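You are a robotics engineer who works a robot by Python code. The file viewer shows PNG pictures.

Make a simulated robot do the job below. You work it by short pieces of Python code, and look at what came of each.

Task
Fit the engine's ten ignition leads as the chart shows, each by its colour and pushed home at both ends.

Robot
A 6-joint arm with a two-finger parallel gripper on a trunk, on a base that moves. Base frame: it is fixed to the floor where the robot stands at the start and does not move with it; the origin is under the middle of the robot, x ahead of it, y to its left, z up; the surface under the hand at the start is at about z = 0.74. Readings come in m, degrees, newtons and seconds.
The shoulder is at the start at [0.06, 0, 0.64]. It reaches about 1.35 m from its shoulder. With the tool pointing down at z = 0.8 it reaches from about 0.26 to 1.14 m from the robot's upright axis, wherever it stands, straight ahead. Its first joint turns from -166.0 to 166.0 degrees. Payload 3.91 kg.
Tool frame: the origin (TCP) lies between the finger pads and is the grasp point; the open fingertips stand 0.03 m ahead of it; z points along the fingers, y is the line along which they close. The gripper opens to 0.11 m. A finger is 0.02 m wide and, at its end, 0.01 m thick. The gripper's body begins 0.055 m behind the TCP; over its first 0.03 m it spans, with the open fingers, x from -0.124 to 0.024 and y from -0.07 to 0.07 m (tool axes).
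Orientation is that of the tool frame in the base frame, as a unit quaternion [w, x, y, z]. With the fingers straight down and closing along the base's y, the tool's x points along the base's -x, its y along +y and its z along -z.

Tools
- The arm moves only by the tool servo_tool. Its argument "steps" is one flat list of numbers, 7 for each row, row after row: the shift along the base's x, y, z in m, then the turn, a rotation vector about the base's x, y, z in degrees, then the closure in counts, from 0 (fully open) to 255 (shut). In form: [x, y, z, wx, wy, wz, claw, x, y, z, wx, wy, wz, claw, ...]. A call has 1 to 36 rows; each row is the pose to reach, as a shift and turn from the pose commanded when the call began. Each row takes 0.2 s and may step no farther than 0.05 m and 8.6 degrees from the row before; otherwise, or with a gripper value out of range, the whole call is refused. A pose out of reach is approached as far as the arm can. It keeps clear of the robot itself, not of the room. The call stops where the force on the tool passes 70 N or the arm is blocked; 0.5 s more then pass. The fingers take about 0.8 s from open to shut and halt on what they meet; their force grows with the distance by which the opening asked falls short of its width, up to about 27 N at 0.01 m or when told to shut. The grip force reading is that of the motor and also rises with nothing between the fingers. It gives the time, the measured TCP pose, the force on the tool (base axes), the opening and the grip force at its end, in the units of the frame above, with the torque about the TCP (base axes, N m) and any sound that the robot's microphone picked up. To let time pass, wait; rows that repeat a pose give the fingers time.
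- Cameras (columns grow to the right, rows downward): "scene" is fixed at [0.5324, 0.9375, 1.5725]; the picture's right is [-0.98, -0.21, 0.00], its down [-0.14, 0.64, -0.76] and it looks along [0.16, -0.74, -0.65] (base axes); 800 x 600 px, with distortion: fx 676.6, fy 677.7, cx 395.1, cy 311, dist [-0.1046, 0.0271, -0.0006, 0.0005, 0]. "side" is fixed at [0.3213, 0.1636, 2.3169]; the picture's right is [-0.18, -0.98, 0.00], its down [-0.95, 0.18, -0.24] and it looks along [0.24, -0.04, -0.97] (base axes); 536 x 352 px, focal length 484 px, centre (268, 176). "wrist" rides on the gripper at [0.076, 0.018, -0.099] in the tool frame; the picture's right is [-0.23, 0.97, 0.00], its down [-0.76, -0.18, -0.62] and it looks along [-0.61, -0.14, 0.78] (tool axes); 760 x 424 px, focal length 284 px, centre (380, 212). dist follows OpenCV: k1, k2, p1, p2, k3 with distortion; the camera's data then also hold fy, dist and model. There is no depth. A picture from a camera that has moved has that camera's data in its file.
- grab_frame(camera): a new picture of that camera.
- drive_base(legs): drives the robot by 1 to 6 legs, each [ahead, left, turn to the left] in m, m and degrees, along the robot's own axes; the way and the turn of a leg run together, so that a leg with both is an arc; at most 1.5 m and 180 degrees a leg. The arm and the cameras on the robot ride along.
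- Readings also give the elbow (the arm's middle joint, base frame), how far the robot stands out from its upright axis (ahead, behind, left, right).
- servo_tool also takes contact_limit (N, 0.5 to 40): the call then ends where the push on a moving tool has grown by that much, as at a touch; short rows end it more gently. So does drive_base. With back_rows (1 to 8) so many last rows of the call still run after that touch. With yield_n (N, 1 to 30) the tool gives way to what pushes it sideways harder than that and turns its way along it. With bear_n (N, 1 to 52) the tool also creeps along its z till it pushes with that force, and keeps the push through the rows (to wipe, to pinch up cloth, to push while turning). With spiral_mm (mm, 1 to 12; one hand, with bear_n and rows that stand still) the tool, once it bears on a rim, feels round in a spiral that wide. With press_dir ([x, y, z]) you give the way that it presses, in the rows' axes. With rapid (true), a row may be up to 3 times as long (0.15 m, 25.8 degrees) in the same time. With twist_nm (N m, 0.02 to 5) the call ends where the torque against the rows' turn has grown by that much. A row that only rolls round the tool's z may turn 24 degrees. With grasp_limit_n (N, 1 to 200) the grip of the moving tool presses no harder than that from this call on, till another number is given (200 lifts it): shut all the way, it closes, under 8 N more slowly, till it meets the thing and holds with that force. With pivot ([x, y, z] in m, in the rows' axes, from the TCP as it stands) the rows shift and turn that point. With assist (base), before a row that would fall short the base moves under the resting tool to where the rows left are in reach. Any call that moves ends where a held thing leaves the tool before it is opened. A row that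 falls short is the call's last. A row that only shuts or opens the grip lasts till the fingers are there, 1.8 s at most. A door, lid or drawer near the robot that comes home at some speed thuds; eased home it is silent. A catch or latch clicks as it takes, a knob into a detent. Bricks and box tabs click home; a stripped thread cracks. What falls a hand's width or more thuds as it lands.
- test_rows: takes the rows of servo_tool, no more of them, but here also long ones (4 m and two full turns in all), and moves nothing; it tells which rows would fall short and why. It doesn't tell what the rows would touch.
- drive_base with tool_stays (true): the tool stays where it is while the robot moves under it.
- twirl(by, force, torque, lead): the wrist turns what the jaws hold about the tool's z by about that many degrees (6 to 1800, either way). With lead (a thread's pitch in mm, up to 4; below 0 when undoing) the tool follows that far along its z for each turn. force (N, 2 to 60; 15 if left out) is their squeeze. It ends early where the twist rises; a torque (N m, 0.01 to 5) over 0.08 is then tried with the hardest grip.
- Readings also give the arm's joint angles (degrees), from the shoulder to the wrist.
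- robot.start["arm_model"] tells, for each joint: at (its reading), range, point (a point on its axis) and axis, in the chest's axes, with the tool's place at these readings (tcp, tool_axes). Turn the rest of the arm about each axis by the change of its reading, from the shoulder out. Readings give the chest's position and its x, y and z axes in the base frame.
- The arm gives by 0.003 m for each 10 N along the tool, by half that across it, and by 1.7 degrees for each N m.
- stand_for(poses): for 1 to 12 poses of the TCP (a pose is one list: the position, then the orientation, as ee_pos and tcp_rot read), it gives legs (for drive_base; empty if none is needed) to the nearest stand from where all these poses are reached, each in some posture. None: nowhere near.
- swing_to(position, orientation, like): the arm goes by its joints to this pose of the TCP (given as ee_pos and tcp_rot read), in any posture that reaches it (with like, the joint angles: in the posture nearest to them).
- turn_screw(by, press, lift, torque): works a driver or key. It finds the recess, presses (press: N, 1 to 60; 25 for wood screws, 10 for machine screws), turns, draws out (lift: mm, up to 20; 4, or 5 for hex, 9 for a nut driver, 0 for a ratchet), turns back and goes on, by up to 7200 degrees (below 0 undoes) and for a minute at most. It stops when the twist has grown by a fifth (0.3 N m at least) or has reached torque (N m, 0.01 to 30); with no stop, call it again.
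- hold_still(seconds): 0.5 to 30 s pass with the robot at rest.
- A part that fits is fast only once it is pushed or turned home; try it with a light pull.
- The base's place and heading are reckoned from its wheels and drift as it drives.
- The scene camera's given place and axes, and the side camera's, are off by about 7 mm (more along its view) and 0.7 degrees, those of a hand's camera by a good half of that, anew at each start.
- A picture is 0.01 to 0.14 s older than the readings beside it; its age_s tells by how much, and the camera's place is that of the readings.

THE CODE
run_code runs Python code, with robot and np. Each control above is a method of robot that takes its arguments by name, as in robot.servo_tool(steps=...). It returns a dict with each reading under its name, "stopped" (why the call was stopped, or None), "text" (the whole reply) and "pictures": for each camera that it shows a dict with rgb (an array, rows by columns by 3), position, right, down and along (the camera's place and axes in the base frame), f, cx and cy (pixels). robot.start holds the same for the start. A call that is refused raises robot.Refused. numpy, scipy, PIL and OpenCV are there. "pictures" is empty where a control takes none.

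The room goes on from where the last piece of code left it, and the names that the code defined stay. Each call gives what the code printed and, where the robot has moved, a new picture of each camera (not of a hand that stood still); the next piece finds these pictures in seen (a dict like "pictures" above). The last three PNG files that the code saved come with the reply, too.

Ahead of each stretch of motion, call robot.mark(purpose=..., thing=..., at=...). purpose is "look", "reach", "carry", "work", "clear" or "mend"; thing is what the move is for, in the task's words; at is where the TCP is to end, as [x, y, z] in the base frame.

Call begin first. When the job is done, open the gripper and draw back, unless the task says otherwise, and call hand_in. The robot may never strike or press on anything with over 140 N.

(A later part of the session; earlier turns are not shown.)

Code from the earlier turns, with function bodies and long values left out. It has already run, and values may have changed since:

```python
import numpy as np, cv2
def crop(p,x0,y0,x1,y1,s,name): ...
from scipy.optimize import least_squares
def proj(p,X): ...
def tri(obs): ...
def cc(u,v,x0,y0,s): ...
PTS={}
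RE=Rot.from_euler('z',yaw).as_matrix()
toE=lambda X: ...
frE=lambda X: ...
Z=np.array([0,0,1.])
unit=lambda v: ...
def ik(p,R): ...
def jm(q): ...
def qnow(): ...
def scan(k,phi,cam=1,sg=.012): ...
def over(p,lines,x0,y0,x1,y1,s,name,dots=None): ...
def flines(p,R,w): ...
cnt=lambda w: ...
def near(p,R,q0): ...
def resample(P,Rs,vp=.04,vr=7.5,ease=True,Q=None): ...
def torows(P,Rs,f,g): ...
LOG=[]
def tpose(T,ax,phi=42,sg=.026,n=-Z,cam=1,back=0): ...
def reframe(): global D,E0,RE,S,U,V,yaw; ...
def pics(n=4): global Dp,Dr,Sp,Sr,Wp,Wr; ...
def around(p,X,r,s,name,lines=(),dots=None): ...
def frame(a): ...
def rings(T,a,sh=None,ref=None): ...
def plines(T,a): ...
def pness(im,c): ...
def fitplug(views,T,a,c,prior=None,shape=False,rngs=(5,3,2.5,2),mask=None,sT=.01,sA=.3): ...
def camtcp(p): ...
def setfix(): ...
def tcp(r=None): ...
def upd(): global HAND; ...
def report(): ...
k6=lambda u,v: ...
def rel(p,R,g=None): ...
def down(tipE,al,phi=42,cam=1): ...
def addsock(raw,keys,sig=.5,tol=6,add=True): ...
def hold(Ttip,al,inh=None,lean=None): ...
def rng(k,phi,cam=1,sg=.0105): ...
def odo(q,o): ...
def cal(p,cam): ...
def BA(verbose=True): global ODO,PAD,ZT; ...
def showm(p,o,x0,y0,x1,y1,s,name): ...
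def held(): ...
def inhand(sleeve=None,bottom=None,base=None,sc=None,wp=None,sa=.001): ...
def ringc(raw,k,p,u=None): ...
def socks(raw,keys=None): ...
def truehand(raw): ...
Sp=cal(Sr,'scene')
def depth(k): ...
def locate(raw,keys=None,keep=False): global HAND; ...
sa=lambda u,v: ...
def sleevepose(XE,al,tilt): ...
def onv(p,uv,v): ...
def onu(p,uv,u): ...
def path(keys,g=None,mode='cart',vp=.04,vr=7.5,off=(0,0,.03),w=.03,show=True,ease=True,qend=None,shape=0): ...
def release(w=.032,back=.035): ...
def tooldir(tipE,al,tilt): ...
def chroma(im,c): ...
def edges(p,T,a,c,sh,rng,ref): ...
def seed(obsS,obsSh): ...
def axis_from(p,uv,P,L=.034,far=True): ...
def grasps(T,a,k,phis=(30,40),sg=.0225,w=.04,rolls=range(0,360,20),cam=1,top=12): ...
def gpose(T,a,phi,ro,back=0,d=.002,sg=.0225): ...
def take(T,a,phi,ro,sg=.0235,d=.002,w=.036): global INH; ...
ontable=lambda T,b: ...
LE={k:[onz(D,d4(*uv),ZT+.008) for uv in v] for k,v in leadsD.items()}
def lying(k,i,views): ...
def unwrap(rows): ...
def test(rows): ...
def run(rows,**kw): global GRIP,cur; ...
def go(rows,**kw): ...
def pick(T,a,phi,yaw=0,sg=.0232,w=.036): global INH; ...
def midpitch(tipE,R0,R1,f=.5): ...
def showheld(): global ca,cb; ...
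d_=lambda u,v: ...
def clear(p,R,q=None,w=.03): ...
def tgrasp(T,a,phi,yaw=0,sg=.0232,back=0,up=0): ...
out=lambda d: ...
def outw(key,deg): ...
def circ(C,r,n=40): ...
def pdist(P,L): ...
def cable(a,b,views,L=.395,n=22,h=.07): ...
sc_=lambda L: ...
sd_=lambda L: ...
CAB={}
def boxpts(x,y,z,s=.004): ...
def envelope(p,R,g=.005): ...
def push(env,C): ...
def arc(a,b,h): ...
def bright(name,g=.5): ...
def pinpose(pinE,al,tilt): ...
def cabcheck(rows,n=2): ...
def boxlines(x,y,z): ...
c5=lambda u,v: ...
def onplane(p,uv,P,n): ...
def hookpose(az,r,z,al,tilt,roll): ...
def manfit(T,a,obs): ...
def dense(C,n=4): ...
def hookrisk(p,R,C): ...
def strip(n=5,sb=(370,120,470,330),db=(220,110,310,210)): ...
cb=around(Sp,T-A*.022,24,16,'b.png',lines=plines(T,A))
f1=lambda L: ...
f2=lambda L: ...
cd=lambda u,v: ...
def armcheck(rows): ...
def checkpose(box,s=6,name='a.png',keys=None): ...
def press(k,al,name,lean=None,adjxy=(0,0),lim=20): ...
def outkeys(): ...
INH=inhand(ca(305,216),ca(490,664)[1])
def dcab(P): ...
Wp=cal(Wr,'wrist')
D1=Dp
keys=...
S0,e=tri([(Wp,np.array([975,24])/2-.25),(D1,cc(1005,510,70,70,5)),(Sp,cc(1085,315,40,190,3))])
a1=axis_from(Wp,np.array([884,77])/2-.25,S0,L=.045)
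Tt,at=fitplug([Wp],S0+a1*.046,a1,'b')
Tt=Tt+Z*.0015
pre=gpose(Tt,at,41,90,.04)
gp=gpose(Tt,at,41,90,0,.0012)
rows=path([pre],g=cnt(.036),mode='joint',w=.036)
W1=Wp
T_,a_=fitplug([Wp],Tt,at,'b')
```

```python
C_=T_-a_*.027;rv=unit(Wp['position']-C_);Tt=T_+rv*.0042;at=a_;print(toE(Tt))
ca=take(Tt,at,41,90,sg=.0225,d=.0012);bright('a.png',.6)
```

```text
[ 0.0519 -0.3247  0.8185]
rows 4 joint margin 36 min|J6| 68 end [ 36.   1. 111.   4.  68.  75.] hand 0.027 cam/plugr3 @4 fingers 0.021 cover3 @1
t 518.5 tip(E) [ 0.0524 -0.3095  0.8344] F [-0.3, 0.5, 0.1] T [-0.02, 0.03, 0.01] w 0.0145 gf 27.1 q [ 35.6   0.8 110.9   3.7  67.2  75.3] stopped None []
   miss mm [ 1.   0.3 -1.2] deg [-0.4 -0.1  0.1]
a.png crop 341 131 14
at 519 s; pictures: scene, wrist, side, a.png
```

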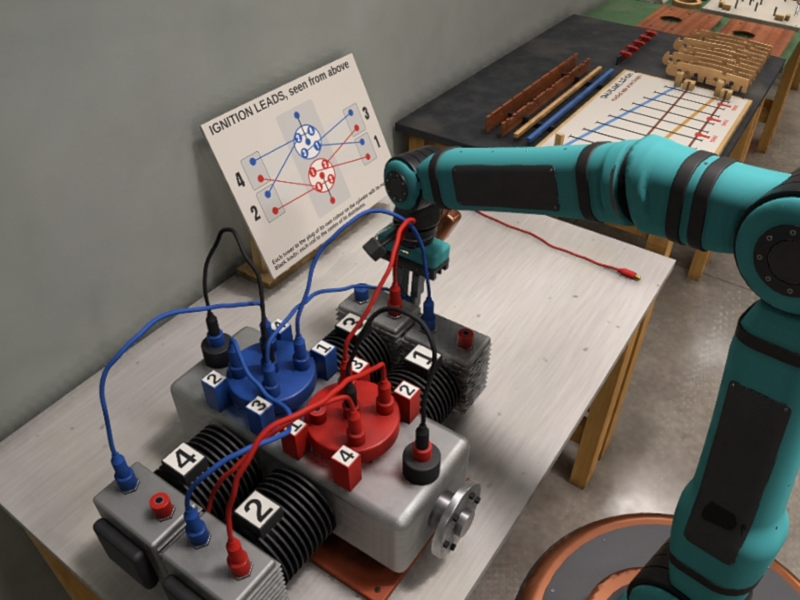

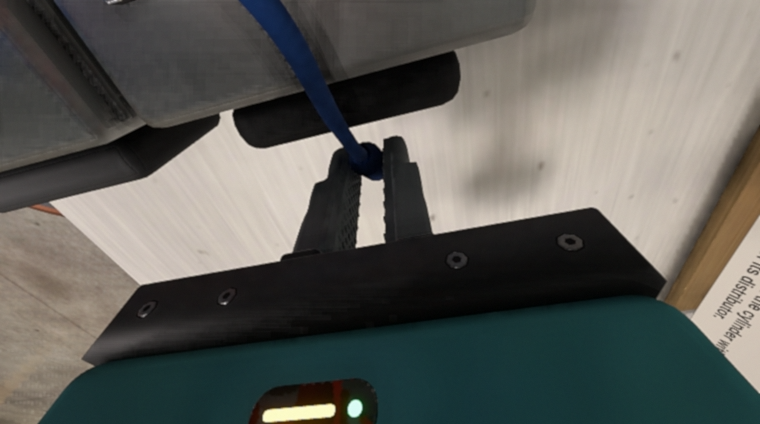

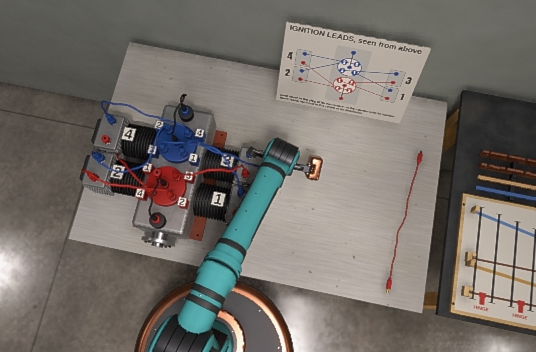

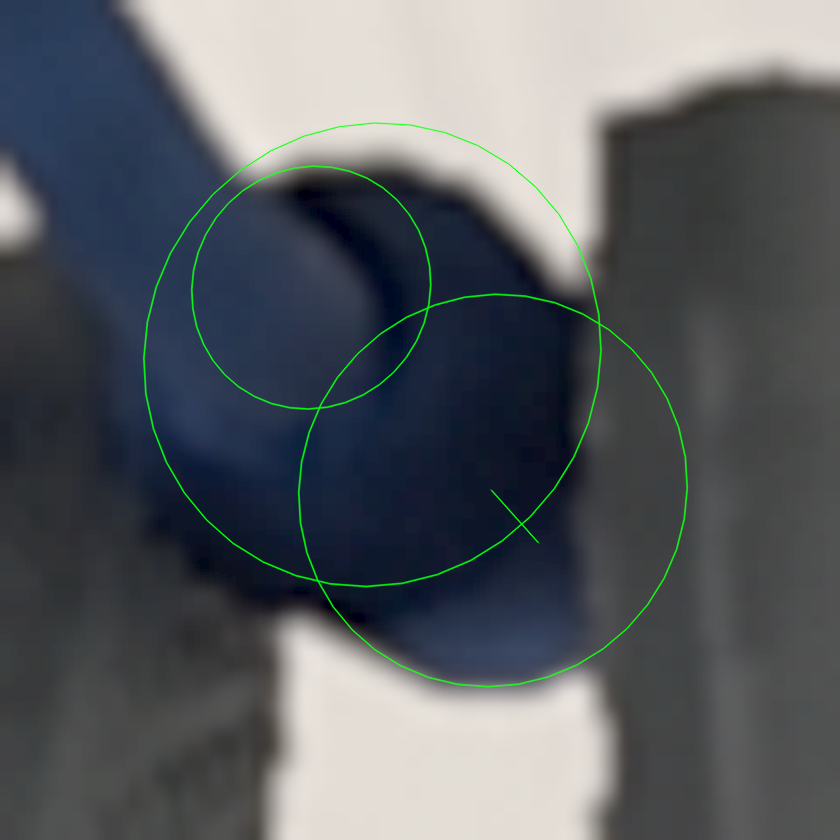

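```python
INH0=INH;INH=inhand(ca(296,338),ca(490,694)[1])
AL=96;k='b3'
keys=[pinpose([.062,-.315,.89],91,14),pinpose([.078,-.275,.955],94,30),pinpose([.084,-.232,.955],AL,38),hold(PTS[k]+Z*.017,AL)]
rows=path(keys,vp=.025,vr=6,w=.016);cabcheck(rows,2);armcheck(rows)
robot.mark(purpose='carry',thing="the blue lead's plug to cylinder 3's blue socket",at=[float(x) for x in hold(PTS[k],AL)[0]])
go(rows);pics(3);o=locate(Wr);print(list(o));Wp=cal(Wr,'wrist');depth(k);showheld();crop(Sp,150,150,550,510,3,'c.png')
```

```text
inhand d [-0.9 -0.2] tilt 2.3 scene off [0. 0. 0.] res [ 1.  -0.1  0. ] [-0.0154  0.      0.0461] [-0.6259 -0.      0.7799]
rows 11 joint margin 21 min|J6| 69 end [38.  6. 98. 36. 92. 64.] hand 0.036 cam/plugr3 @1 fingers 0.019 cover3 @2
1 [ 0.053 -0.323  0.829] 
3 [ 0.059 -0.318  0.873] 
5 [ 0.067 -0.306  0.917] 
7 [ 0.077 -0.279  0.954] 
9 [ 0.084 -0.23   0.954] 
11 [ 0.084 -0.221  0.931] 
11 [ 0.084 -0.221  0.931] 
forearm to cable (np.float64(0.051), 'R3', 1)
every row is in reach
t 521.2 tip(E) [ 0.0837 -0.2204  0.955 ] F [0.5, 0.2, -0.7] T [0.01, 0.02, 0.0] w 0.0144 gf 27.9 q [38.3  5.3 98.4 35.5 92.3 64.2] stopped None []
   miss mm [-0.3 -0.8  1.3] deg [ 0.1 -0.1  0.2]
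{'r1': [-0.8, 1.9]}
pose fix mm [ 0.8  0.9 -0.2] res px 0.06
['r1']
depth -18.2 mm, off [0.5 0.2]
a.png crop 342 132 12
b.png crop 327 234 12
at 521 s; pictures: scene, wrist, side, a.png, b.png, c.png
```

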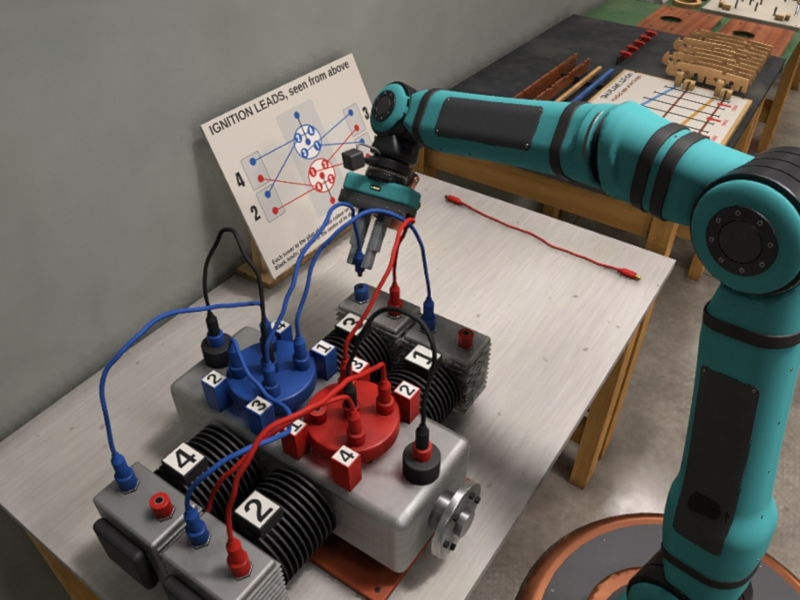

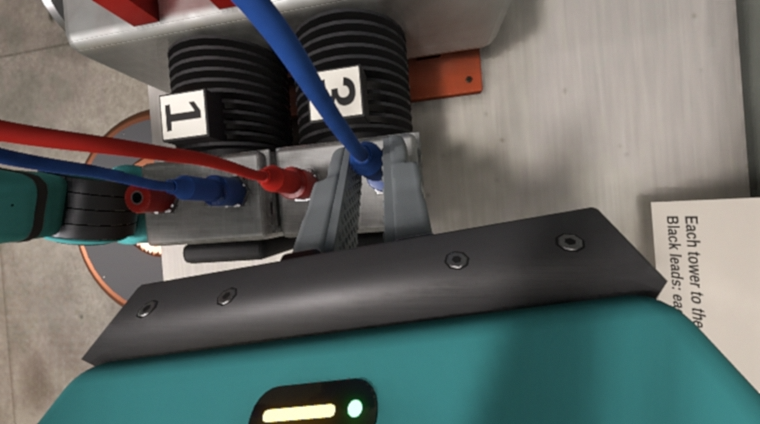

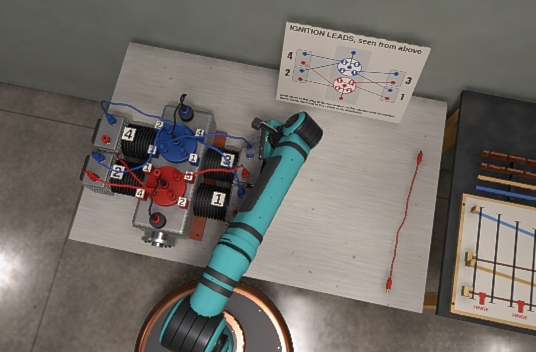

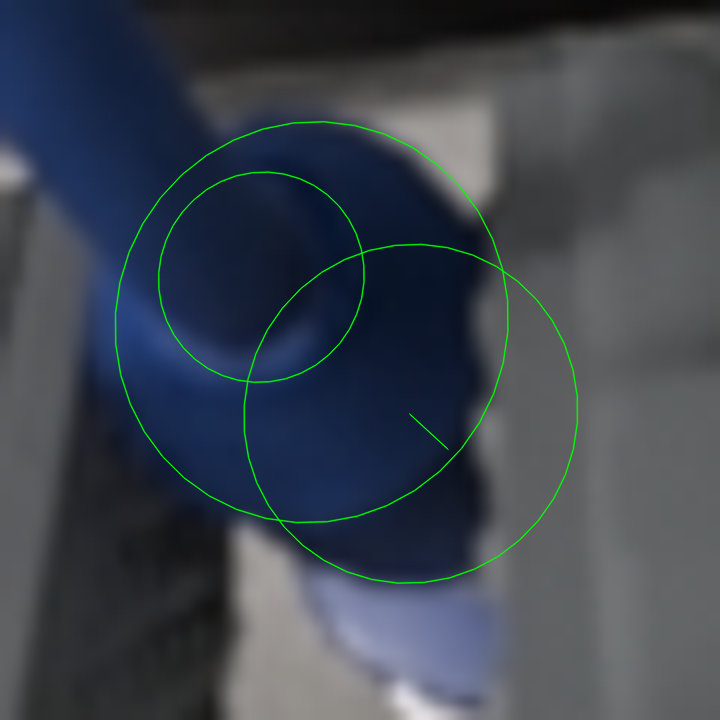

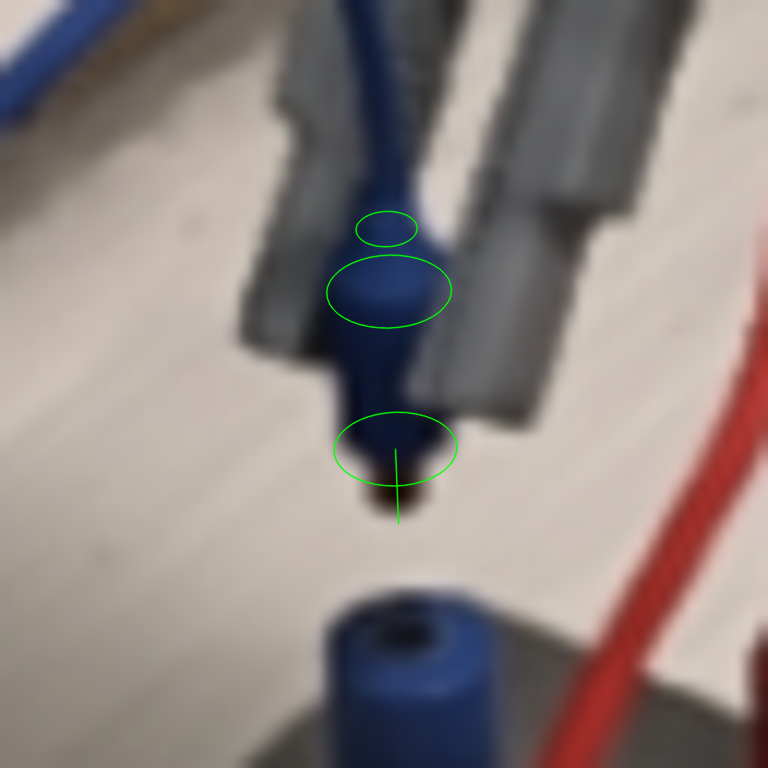

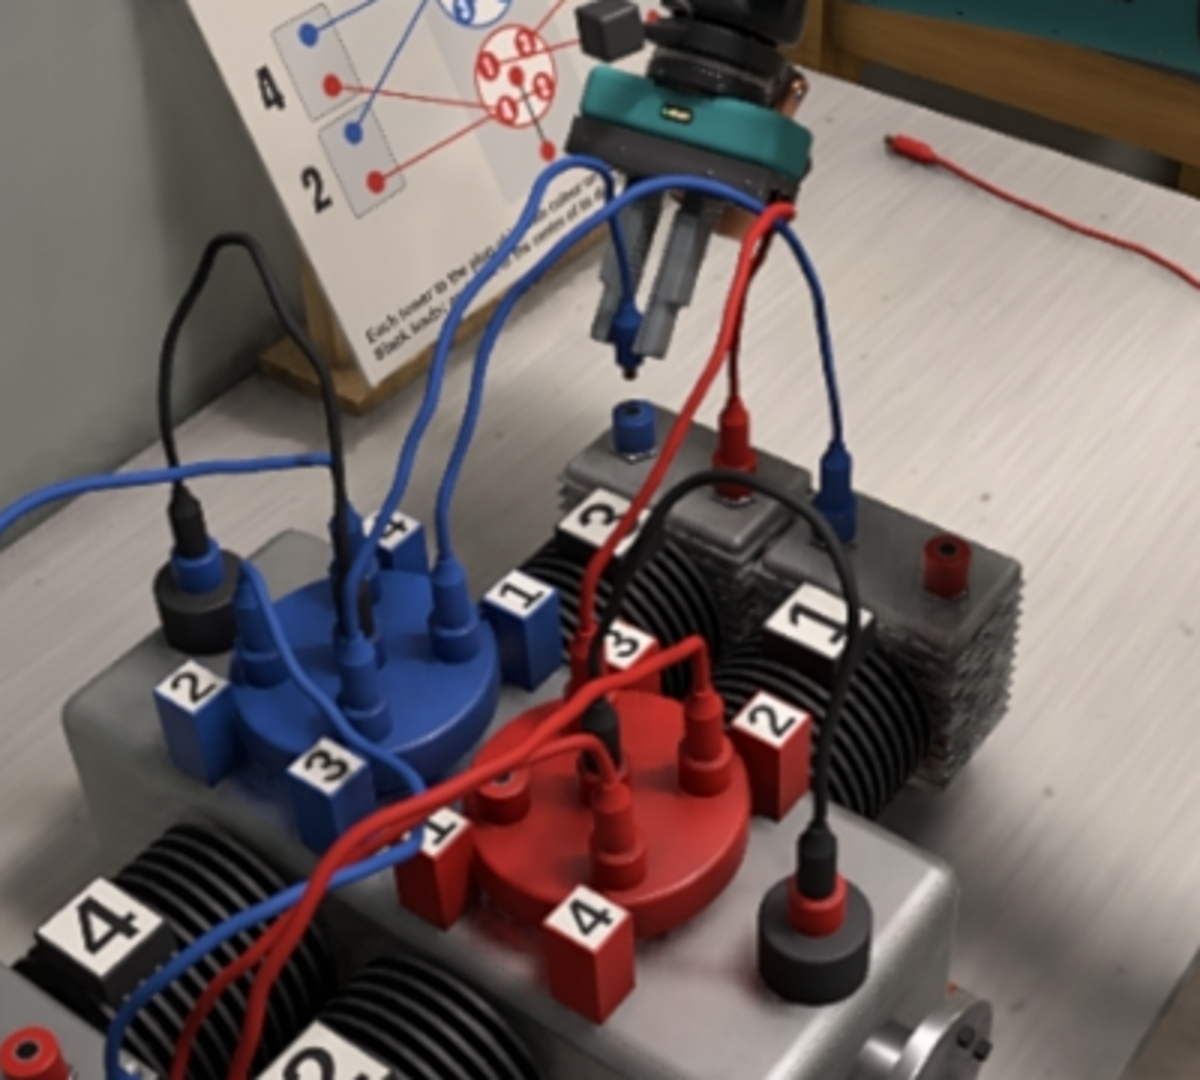

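```python
INH=inhand(ca(245,279),ca(410,584)[1],sc=[(Sp,.003,cb(394,493))]);depth(k)
press(k,AL,"blue lead's plug on cylinder 3")
pics(4);crop(Sp,130,380,330,560,6,'a.png');bright('a.png',.7);crop(Dp,80,120,190,210,11,'b.png');bright('b.png',.7)
```

```text
inhand d [-0.1 -0.5] tilt 0.1 scene off [1.2 0.  0.4] res [ 0.8 -0.  -0.1  0.5  0.2] [-0.0152  0.      0.0457] [-0.6245 -0.      0.781 ]
depth -18.6 mm, off [0.5 0.1]
t 523.9 tip(E) [ 0.0833 -0.2198  0.9213] F [1.0, 3.2, 10.5] T [0.25, -0.14, -0.02] w 0.0144 gf 26.8 q [ 38.4   5.8 101.5  35.9  89.3  62.3] stopped None ['heard: snap']
   miss mm [-0.8 -0.3  3. ] deg [ 0.5 -0.4 -0.3]
depth 14.8 mm, off [-0.4  0.1]
t 524.5 tip(E) [ 0.0828 -0.2192  0.9221] F [0.0, 0.9, -7.4] T [0.01, 0.02, 0.07] w 0.0144 gf 27.0 q [ 38.3   5.7 101.4  35.5  89.3  62.6] stopped None []
   miss mm [-0.2  0.9 -4.7] deg [-0.4  0.4 -0.1]
depth 14.0 mm, off [-0.8  0.6]
HOME
at 525 s; pictures: scene, wrist, side, a.png, b.png
```

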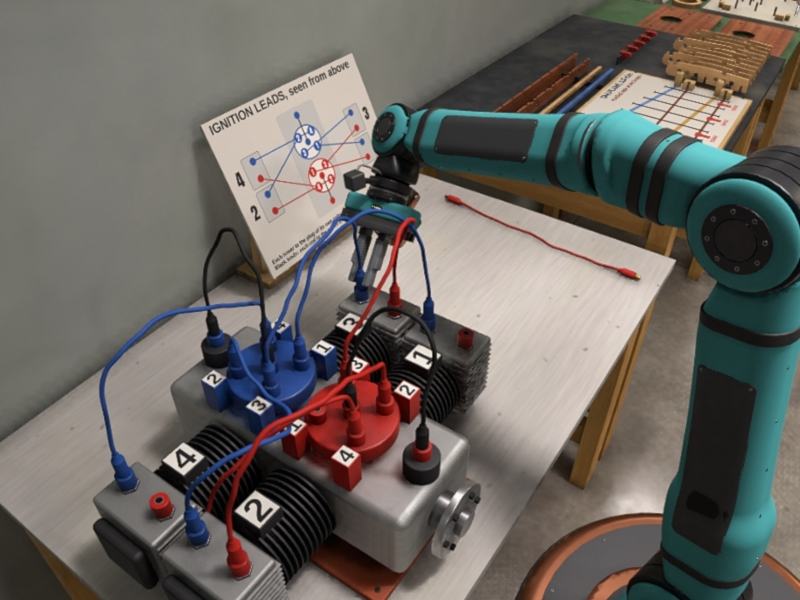

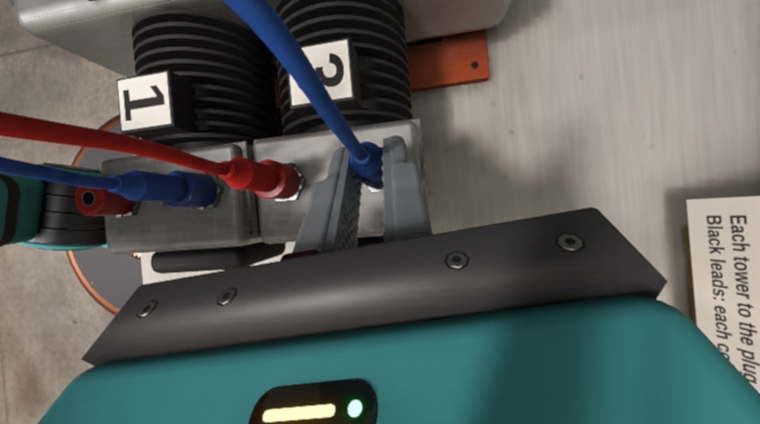

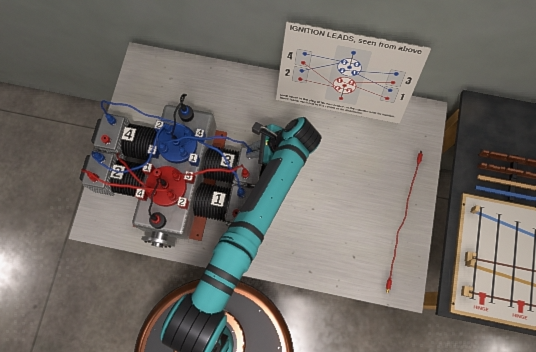

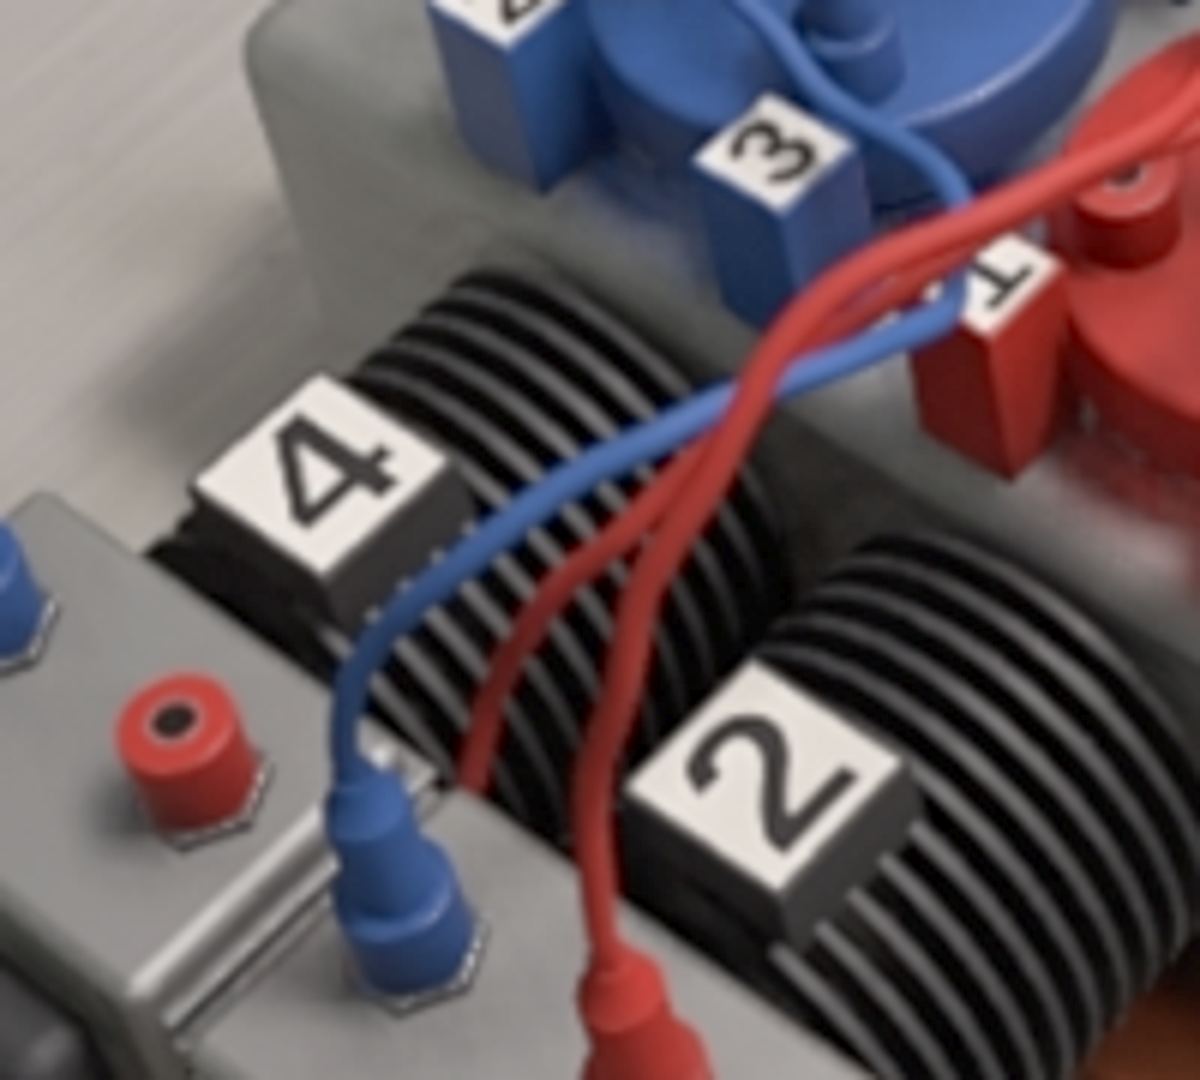

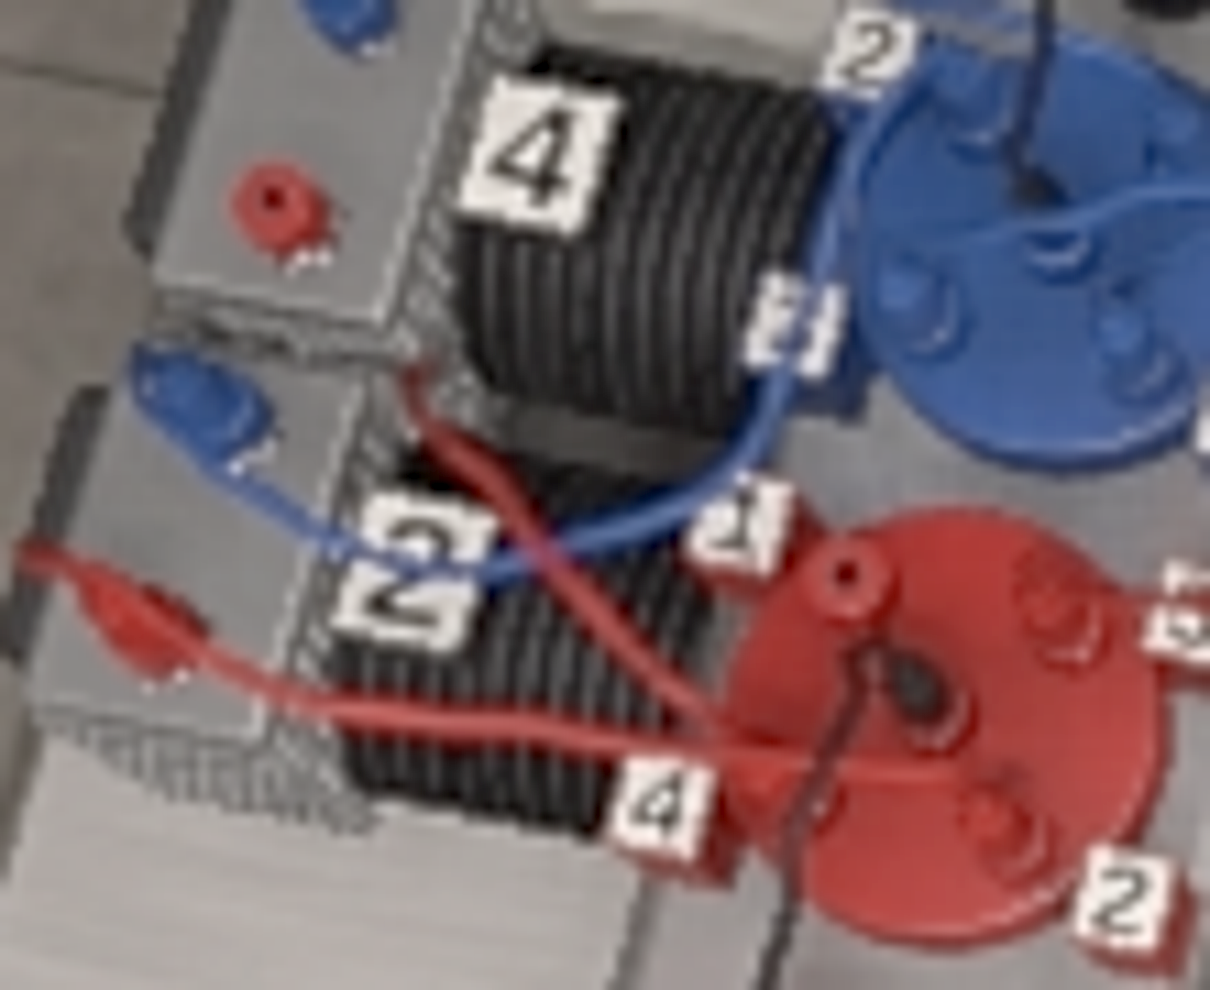

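```python
for i,r in enumerate(LOG[:45]):
    p,R=tcp(r);x=R[:,0]@RE;z=R[:,2]@RE
    print(i,r['t'],np.round(toE(p+R[:,2]*.03),3),'z',np.round(z,2),'F',r['ft_force'],'w',r['gripper_width'],r['stopped'],[l for l in r['text'].split('\n') if 'heard' in l],list(r['pictures']))
```

```text
0 5.2 [ 0.123 -0.579  0.808] z [-0.17 -0.73 -0.67] F [0.2, -0.2, -0.4] w 0.0451 None [] []
1 6.4 [ 0.121 -0.603  0.759] z [-0.16 -0.73 -0.67] F [1.4, -0.7, -0.2] w 0.0362 None [] []
2 8.4 [ 0.118 -0.606  0.748] z [-0.15 -0.73 -0.67] F [0.2, -1.0, 0.5] w 0.0359 stopped in row 7: the force on the tool changed by as much as was asked; the commanded pose now lies on the row's line, as far along as the tool got [] []
3 9.2 [ 0.118 -0.606  0.748] z [-0.16 -0.73 -0.67] F [-1.9, 0.4, 1.5] w 0.0147 None [] []
4 12.9 [ 0.168 -0.425  1.211] z [ 0.34  0.58 -0.74] F [0.2, 0.4, -0.7] w 0.0146 None [] []
5 24.2 [ 0.048 -0.403  1.32 ] z [ 0.12  0.66 -0.74] F [-0.3, -0.9, 0.1] w 0.0146 None [] []
6 41.2 [0.096 0.029 0.985] z [-0.33  0.56 -0.76] F [0.2, -0.3, 0.0] w 0.0146 None [] []
7 43.3 [0.095 0.028 0.965] z [-0.33  0.56 -0.76] F [-0.3, -1.0, 0.0] w 0.0146 stopped in row 7: the force on the tool changed by as much as was asked; the commanded pose now lies on the row's line, as far along as the tool got [] []
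8 46.7 [0.097 0.029 0.953] z [-0.32  0.57 -0.76] F [-0.3, -1.3, 12.7] w 0.0146 None ['heard: snap'] []
9 48.0 [0.097 0.03  0.953] z [-0.32  0.56 -0.76] F [0.6, -2.2, -4.7] w 0.0146 None [] []
10 50.0 [0.096 0.03  0.982] z [-0.32  0.56 -0.76] F [0.2, 0.2, 0.0] w 0.0146 None ['heard: pop'] []
11 54.2 [0.008 0.236 1.002] z [-0.01  0.64 -0.77] F [-0.8, -0.1, 0.0] w 0.0146 None [] []
12 62.4 [0.012 0.409 1.018] z [-0.53  0.36 -0.76] F [-1.6, -2.1, -1.9] w 0.0146 stopped in row 17: the force on the tool changed by as much as was asked; the commanded pose now lies on the row's line, as far along as the tool got [] []
13 70.2 [0.057 0.272 1.112] z [-0.25  0.06 -0.97] F [-0.1, -0.8, -2.8] w 0.0146 None [] []
14 78.4 [0.02  0.106 1.108] z [-0.06  0.64 -0.77] F [1.3, 0.5, -1.1] w 0.0146 None [] []
15 86.6 [ 0.01  -0.048  1.062] z [-0.    0.65 -0.76] F [2.0, 3.9, -6.4] w 0.0146 stopped in row 24: the force on the tool changed by as much as was asked; the commanded pose now lies on the row's line, as far along as the tool got [] []
16 94.6 [ 0.008 -0.042  1.056] z [-0.    0.65 -0.76] F [0.9, 0.3, 0.0] w 0.0146 None [] []
17 103.4 [0.011 0.087 1.184] z [-0.    0.64 -0.77] F [0.7, -1.4, -3.1] w 0.0146 None [] []
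18 106.8 [0.011 0.102 1.235] z [-0.    0.64 -0.77] F [-0.6, 0.4, 0.5] w 0.0146 None [] []
19 112.3 [0.076 0.241 1.163] z [-0.05  0.64 -0.77] F [-0.7, 0.3, -0.1] w 0.0146 None [] []
20 116.2 [0.097 0.03  0.981] z [ 0.02  0.65 -0.76] F [0.2, -0.3, -0.9] w 0.0146 None [] []
21 118.7 [0.096 0.03  0.954] z [ 0.02  0.65 -0.76] F [0.1, 2.7, 14.0] w 0.0146 None ['heard: snap'] []
22 119.6 [0.096 0.03  0.953] z [ 0.01  0.64 -0.77] F [-1.6, 2.5, -5.9] w 0.0146 None [] []
23 120.5 [0.097 0.028 0.954] z [ 0.02  0.64 -0.77] F [-0.2, 0.5, -0.5] w 0.0323 None [] []
24 125.5 [0.075 0.356 0.9  ] z [ 0. -0. -1.] F [0.0, -0.6, 0.0] w 0.0455 None [] []
25 128.5 [0.076 0.343 0.805] z [ 0.08 -0.39 -0.92] F [-0.6, 0.1, -0.7] w 0.0455 None [] []
26 130.2 [0.082 0.327 0.768] z [ 0.08 -0.37 -0.92] F [0.6, -0.5, 0.3] w 0.0148 None [] []
27 134.4 [-0.021  0.221  0.957] z [ 0.25 -0.53 -0.81] F [-0.5, 0.3, -0.2] w 0.0147 None [] []
28 137.2 [-0.021  0.219  0.93 ] z [ 0.25 -0.54 -0.81] F [-0.1, -0.1, 1.6] w 0.0147 stopped in row 11: the force on the tool changed by as much as was asked; the commanded pose now lies on the row's line, as far along as the tool got ['heard: snap'] []
29 137.8 [-0.021  0.219  0.93 ] z [ 0.24 -0.53 -0.81] F [-0.9, 0.9, -4.1] w 0.0147 None [] []
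30 138.7 [-0.021  0.219  0.93 ] z [ 0.24 -0.53 -0.81] F [0.5, -0.6, -0.4] w 0.0316 None [] []
31 146.9 [ 0.212 -0.249  0.8  ] z [-0.18 -0.59 -0.79] F [-0.5, -0.3, -0.3] w 0.0418 None [] []
32 148.7 [ 0.209 -0.265  0.747] z [-0.18 -0.6  -0.78] F [-2.6, -0.4, 3.1] w 0.0143 None [] []
33 155.6 [0.089 0.223 1.133] z [-0.03  0.79 -0.61] F [0.6, -0.1, 0.2] w 0.0143 None [] []
34 166.9 [ 0.096 -0.029  0.985] z [-0.24  0.77 -0.6 ] F [0.3, 0.0, -0.2] w 0.0143 None [] []
35 169.2 [ 0.095 -0.03   0.96 ] z [-0.23  0.77 -0.59] F [3.5, 1.7, 13.7] w 0.0143 None ['heard: snap'] []
36 169.8 [ 0.095 -0.029  0.96 ] z [-0.24  0.77 -0.6 ] F [3.7, 0.9, -6.7] w 0.0143 None [] []
37 170.8 [ 0.096 -0.031  0.961] z [-0.23  0.77 -0.6 ] F [-1.0, 1.2, -0.2] w 0.0324 None [] []
38 177.0 [0.091 0.317 0.874] z [-0.   -0.09 -1.  ] F [0.0, 0.5, -1.1] w 0.0455 None [] []
39 178.6 [0.089 0.311 0.837] z [ 0.01 -0.11 -0.99] F [-0.8, -0.1, 0.0] w 0.015 None [] []
40 181.1 [0.104 0.22  0.955] z [ 0.23 -0.63 -0.75] F [-0.9, 1.3, -0.4] w 0.015 None [] []
41 184.0 [0.103 0.22  0.929] z [ 0.23 -0.63 -0.74] F [0.4, -0.5, 2.0] w 0.015 stopped in row 10: the force on the tool changed by as much as was asked; the commanded pose now lies on the row's line, as far along as the tool got ['heard: snap'] []
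42 184.6 [0.103 0.22  0.929] z [ 0.23 -0.63 -0.74] F [-0.8, 0.9, -4.3] w 0.015 None [] []
43 185.3 [0.106 0.218 0.929] z [ 0.23 -0.62 -0.75] F [0.0, -0.3, -0.1] w 0.032 None [] []
44 193.6 [ 0.247 -0.334  0.799] z [ 0.01 -0.72 -0.69] F [0.2, -0.4, -0.2] w 0.066 None [] []
at 525 s; pictures: none, as the robot has not moved
```

```python
for P_ in ([.01,.265,.80],[.01,.265,.77],[.01,.28,.748],[.01,.31,.748],[.01,.188,.888],[.01,.263,.888],[.01,.188,.85]):
    print(P_,np.round(proj(Sp,frE(P_))[0],1),np.round(proj(Dp,frE(P_))[0],1))
print(toE(Sp['position']),toE(Dp['position']))
crop(Sp,100,500,260,600,8,'a.png');bright('a.png',.6)
sp=np.array([cc(u,v,40,190,3) for u,v in [(942,660),(936,635),(915,618),(880,625),(845,643),(800,668),(750,695),(700,722),(660,760),(610,808),(575,842),(540,875),(518,915),(508,962)]])
dp=np.array([cc(u,v,80,120,11) for u,v in [(795,780),(765,755),(710,730),(650,680),(590,610),(540,555),(495,490),(445,445),(415,410),(408,375)]])
def openfit(a,views,L,n=16):
    A=PTS[a]+Z*.034;t=np.linspace(0,1,n)[:,None]
    def rs(P):
        s=np.r_[0,np.cumsum(np.linalg.norm(np.diff(P,axis=0),axis=1))];return np.c_[[np.interp(t[:,0]*s[-1],s,P[:,j]) for j in range(P.shape[1])]].T
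    X0=np.array([tri([(p,rs(l)[i]) for p,l in views])[0] for i in range(n)])
    def un(x): return np.vstack([A,x.reshape(-1,3)])
    def res(x):
        X=un(x);r=[]
        for p,l in views:
            uv=proj(p,X);r+=[pdist(uv[1:-2],l)/.7,pdist(l,uv)/1.]
        r.append((proj(views[0][0],X[-1:])[0]-views[0][1][-1])/1.)
        d=np.linalg.norm(np.diff(X,axis=0),axis=1);Y=np.vstack([A-Z*d.mean(),X])
        r+=[(d-d.mean())/.002,np.diff(Y,2,axis=0).ravel()/.005];return np.concatenate(r)
    s=least_squares(res,X0[1:].ravel(),x_scale=.01,max_nfev=100);X=un(s.x);print('cost %.0f'%s.cost,'len %.3f'%np.linalg.norm(np.diff(X,axis=0),axis=1).sum());return X
X4=openfit('R4',[(Sp,sp),(Dp,dp)],.24);print(np.round(toE(X4),3))
over(Sp,[X4],130,370,400,560,5,'b.png');over(Dp,[X4],80,120,190,210,11,'c.png')
```

```text
[0.01, 0.265, 0.8] [170.6 591.6] [100.1 155. ]
[0.01, 0.265, 0.77] [176.3 603.3] [103.1 157.7]
[0.01, 0.28, 0.748] [171.4 620.8] [100.9 158.7]
[0.01, 0.31, 0.748] [153.1 639.8] [ 92.4 156.9]
[0.01, 0.188, 0.888] [202.5 505.6] [114.7 151.5]
[0.01, 0.263, 0.888] [153.7 552.2] [ 91.3 146.8]
[0.01, 0.188, 0.85] [208.7 523.5] [118.3 155.2]
[-0.4301  0.4271  1.5629] [-0.3334 -0.3591  2.3147]
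cost 17 len 0.265
[[-0.097  0.03   0.978]
 [-0.097  0.032  0.996]
 [-0.095  0.04   1.01 ]
 [-0.087  0.054  1.013]
 [-0.078  0.068  1.008]
 [-0.068  0.082  1.002]
 [-0.058  0.095  0.995]
 [-0.048  0.108  0.987]
 [-0.04   0.12   0.976]
 [-0.033  0.132  0.965]
 [-0.025  0.143  0.954]
 [-0.018  0.154  0.942]
 [-0.009  0.163  0.929]
 [-0.002  0.17   0.915]
 [ 0.002  0.179  0.899]
 [ 0.002  0.186  0.883]]
at 525 s; pictures: a.png, b.png, c.png
```

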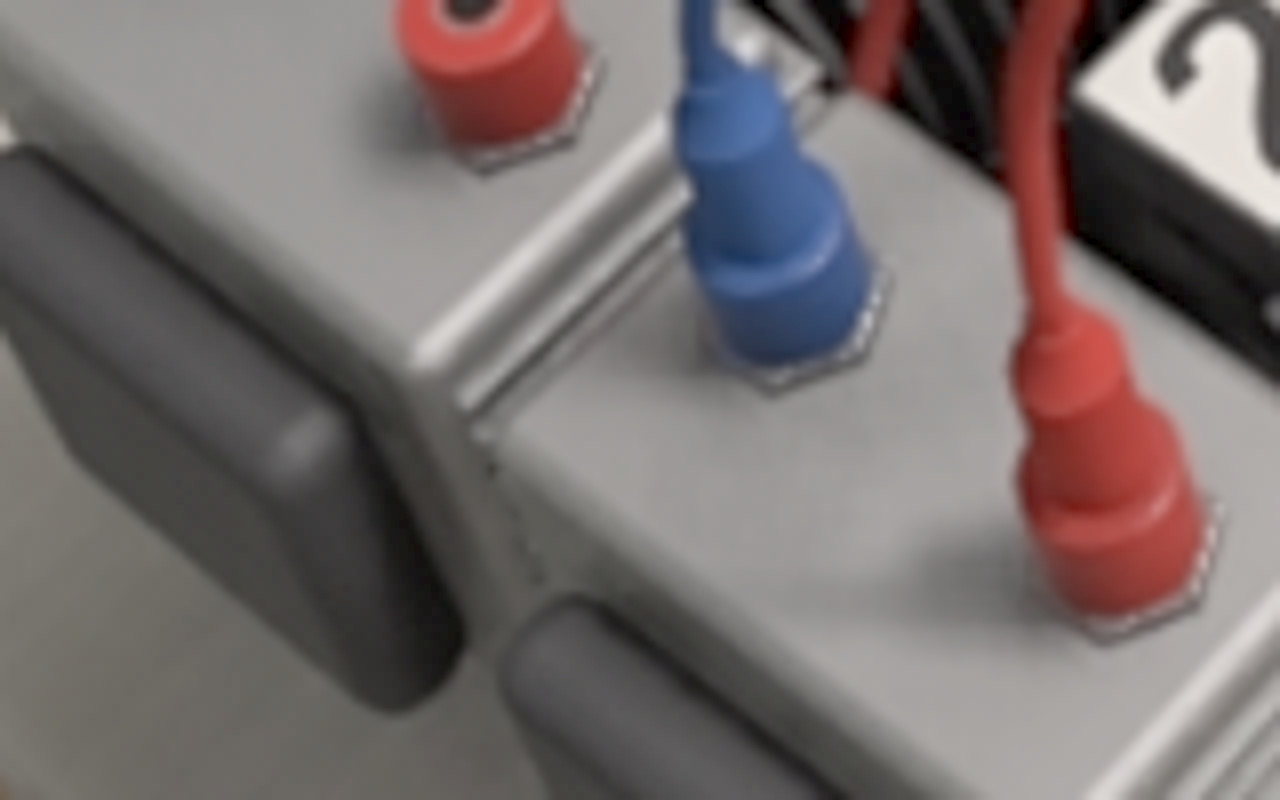

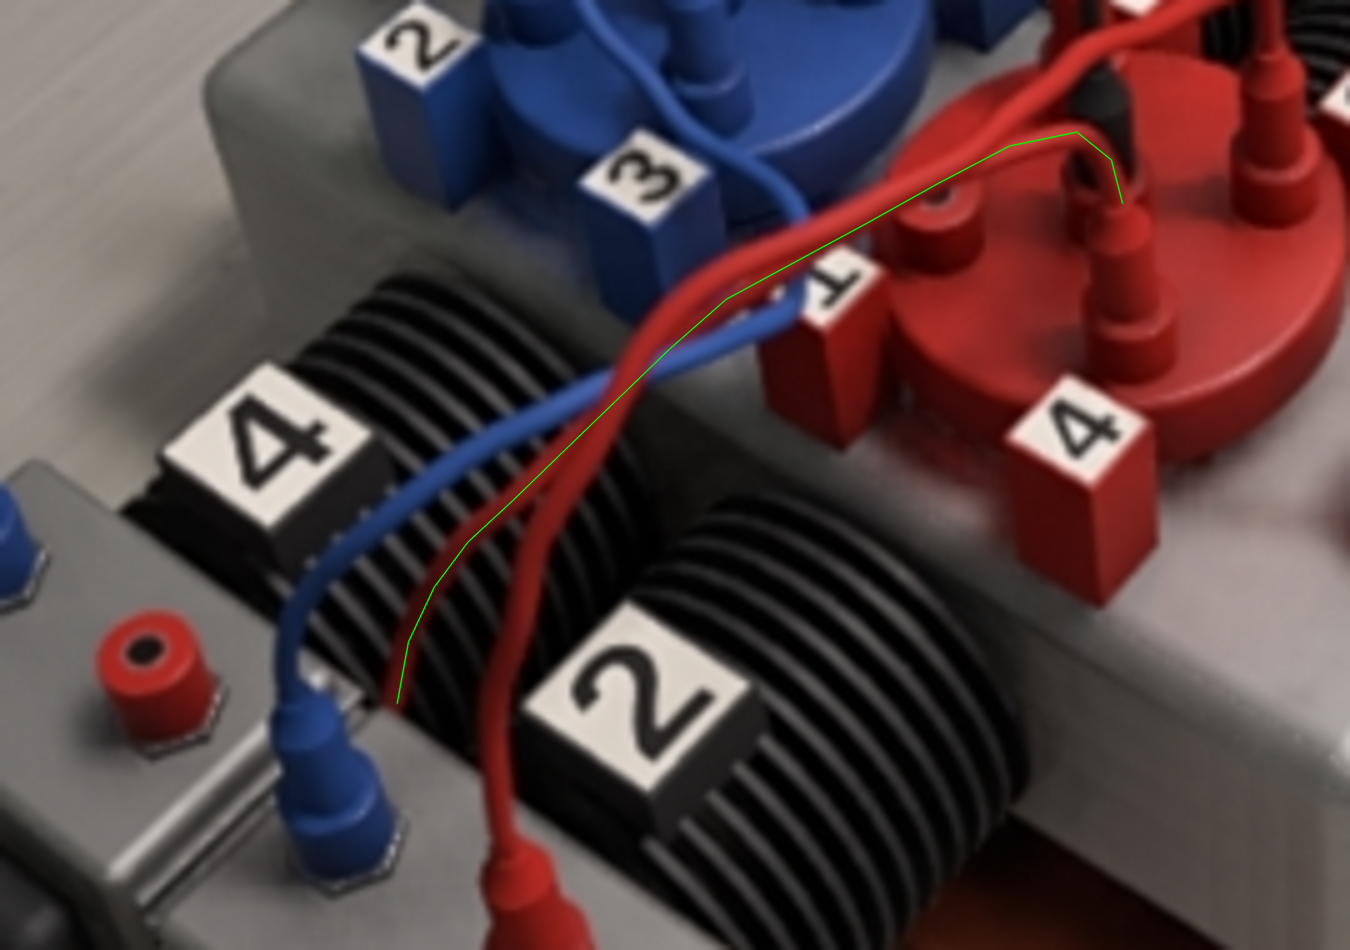

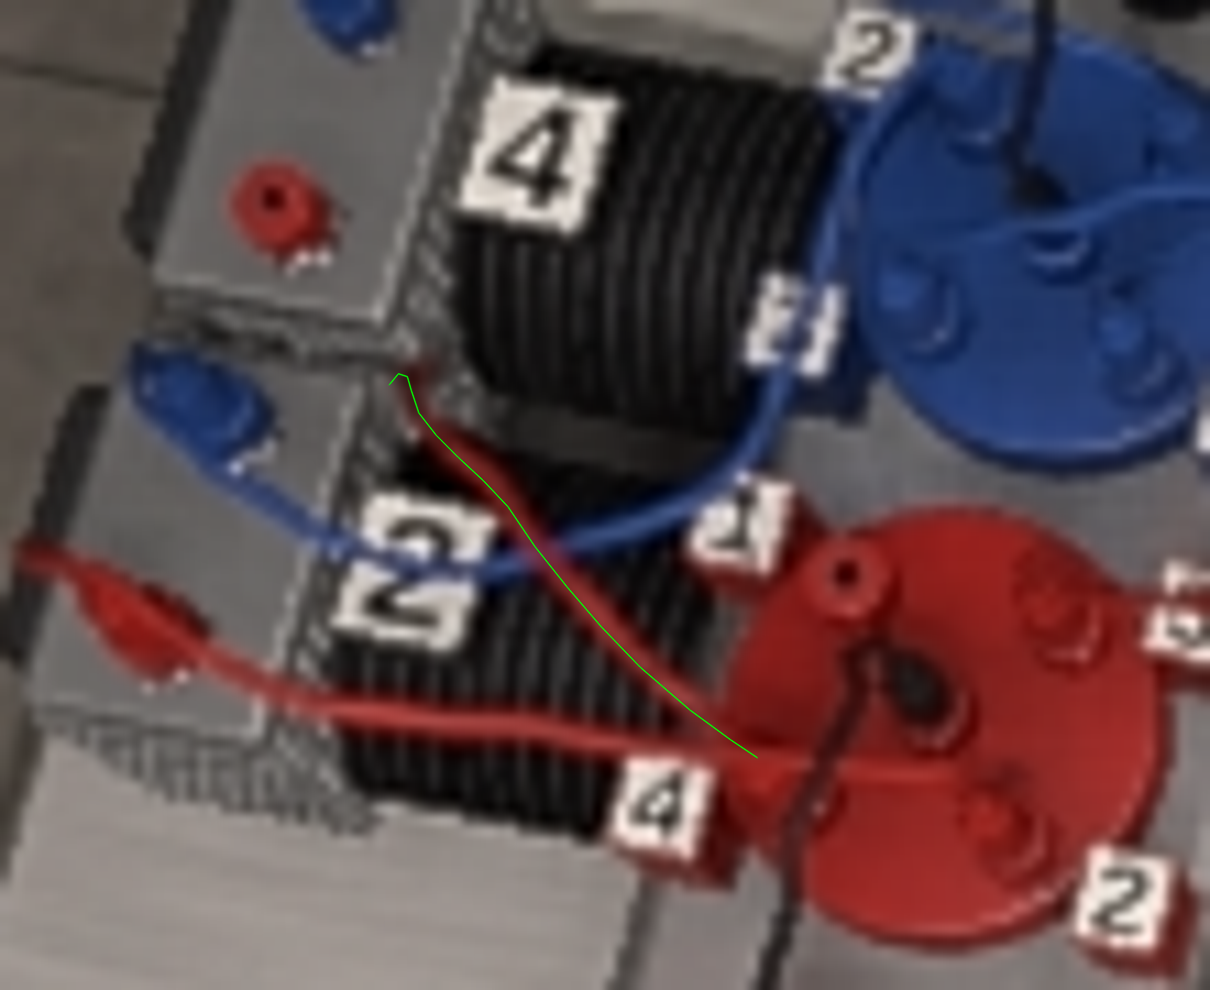

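```python
CAB['R4']=X4
LE['rC'][1]=frE([.26,-.774,.748])
Tb,ab=lying('rC',1,[Sp,Dp])
around(Sp,Tb-ab*.025,20,20,'a.png',lines=plines(Tb,ab));around(Dp,Tb-ab*.025,20,20,'b.png',lines=plines(Tb,ab))
for yaw in (0,):
    for kk in (tgrasp(Tb,ab,42,yaw,back=.03,up=.025),tgrasp(Tb,ab,42,yaw)):
        qs=[q for q in ik(*kk) if jm(q)>0];print(yaw,[np.round(q) for q in qs],[round(jm(q)) for q in qs],clear(*kk,qs[0] if qs else None,.036))
pre=tgrasp(Tb,ab,42,0,back=.03,up=.025);p,R=tcp();kb=(p-R[:,2]*.035+Z*.012,R)
keys=[kb,tooldir([.09,-.40,.97],112,12),tooldir([.14,-.66,.90],155,-28),pre]
rows=path(keys,g=cnt(.036),mode='joint',w=.036);cabcheck(rows[:6],1);test(rows)
```

```text
fit n [19, 14] rms px 0.17 tip [ 0.2606 -0.7737  0.7475] axis [ 0.9969 -0.0785 -0.0113] 
a.png crop 433 179 20
b.png crop 399 137 20
0 [array([ 68.,  25.,  92.,  55.,  36., -79.]), array([  68.,   25.,   92., -125.,  -36.,  101.])] [55, 39] (np.float64(0.0606), 'cam/table', np.float64(0.0456), 'table')
0 [array([ 66.,  28.,  92.,  58.,  34., -83.]), array([  66.,   28.,   92., -122.,  -34.,   97.])] [55, 42] (np.float64(0.0155), 'cam/table', np.float64(0.0005), 'table')
rows 22 joint margin 22 min|J6| 36 end [ 68.  25.  92.  55.  36. -79.] hand 0.061 cam/table @22 fingers 0.009 plugb3 @1
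1 [ 0.084 -0.228  0.919] 
2 [ 0.086 -0.256  0.942] 
3 [ 0.088 -0.292  0.945] 
4 [ 0.088 -0.324  0.948] 
5 [ 0.089 -0.357  0.95 ] 
6 [ 0.092 -0.396  0.951] 
6 [ 0.092 -0.396  0.951] 
every row is in reach
at 525 s; pictures: scene, wrist, side, a.png, b.png
```

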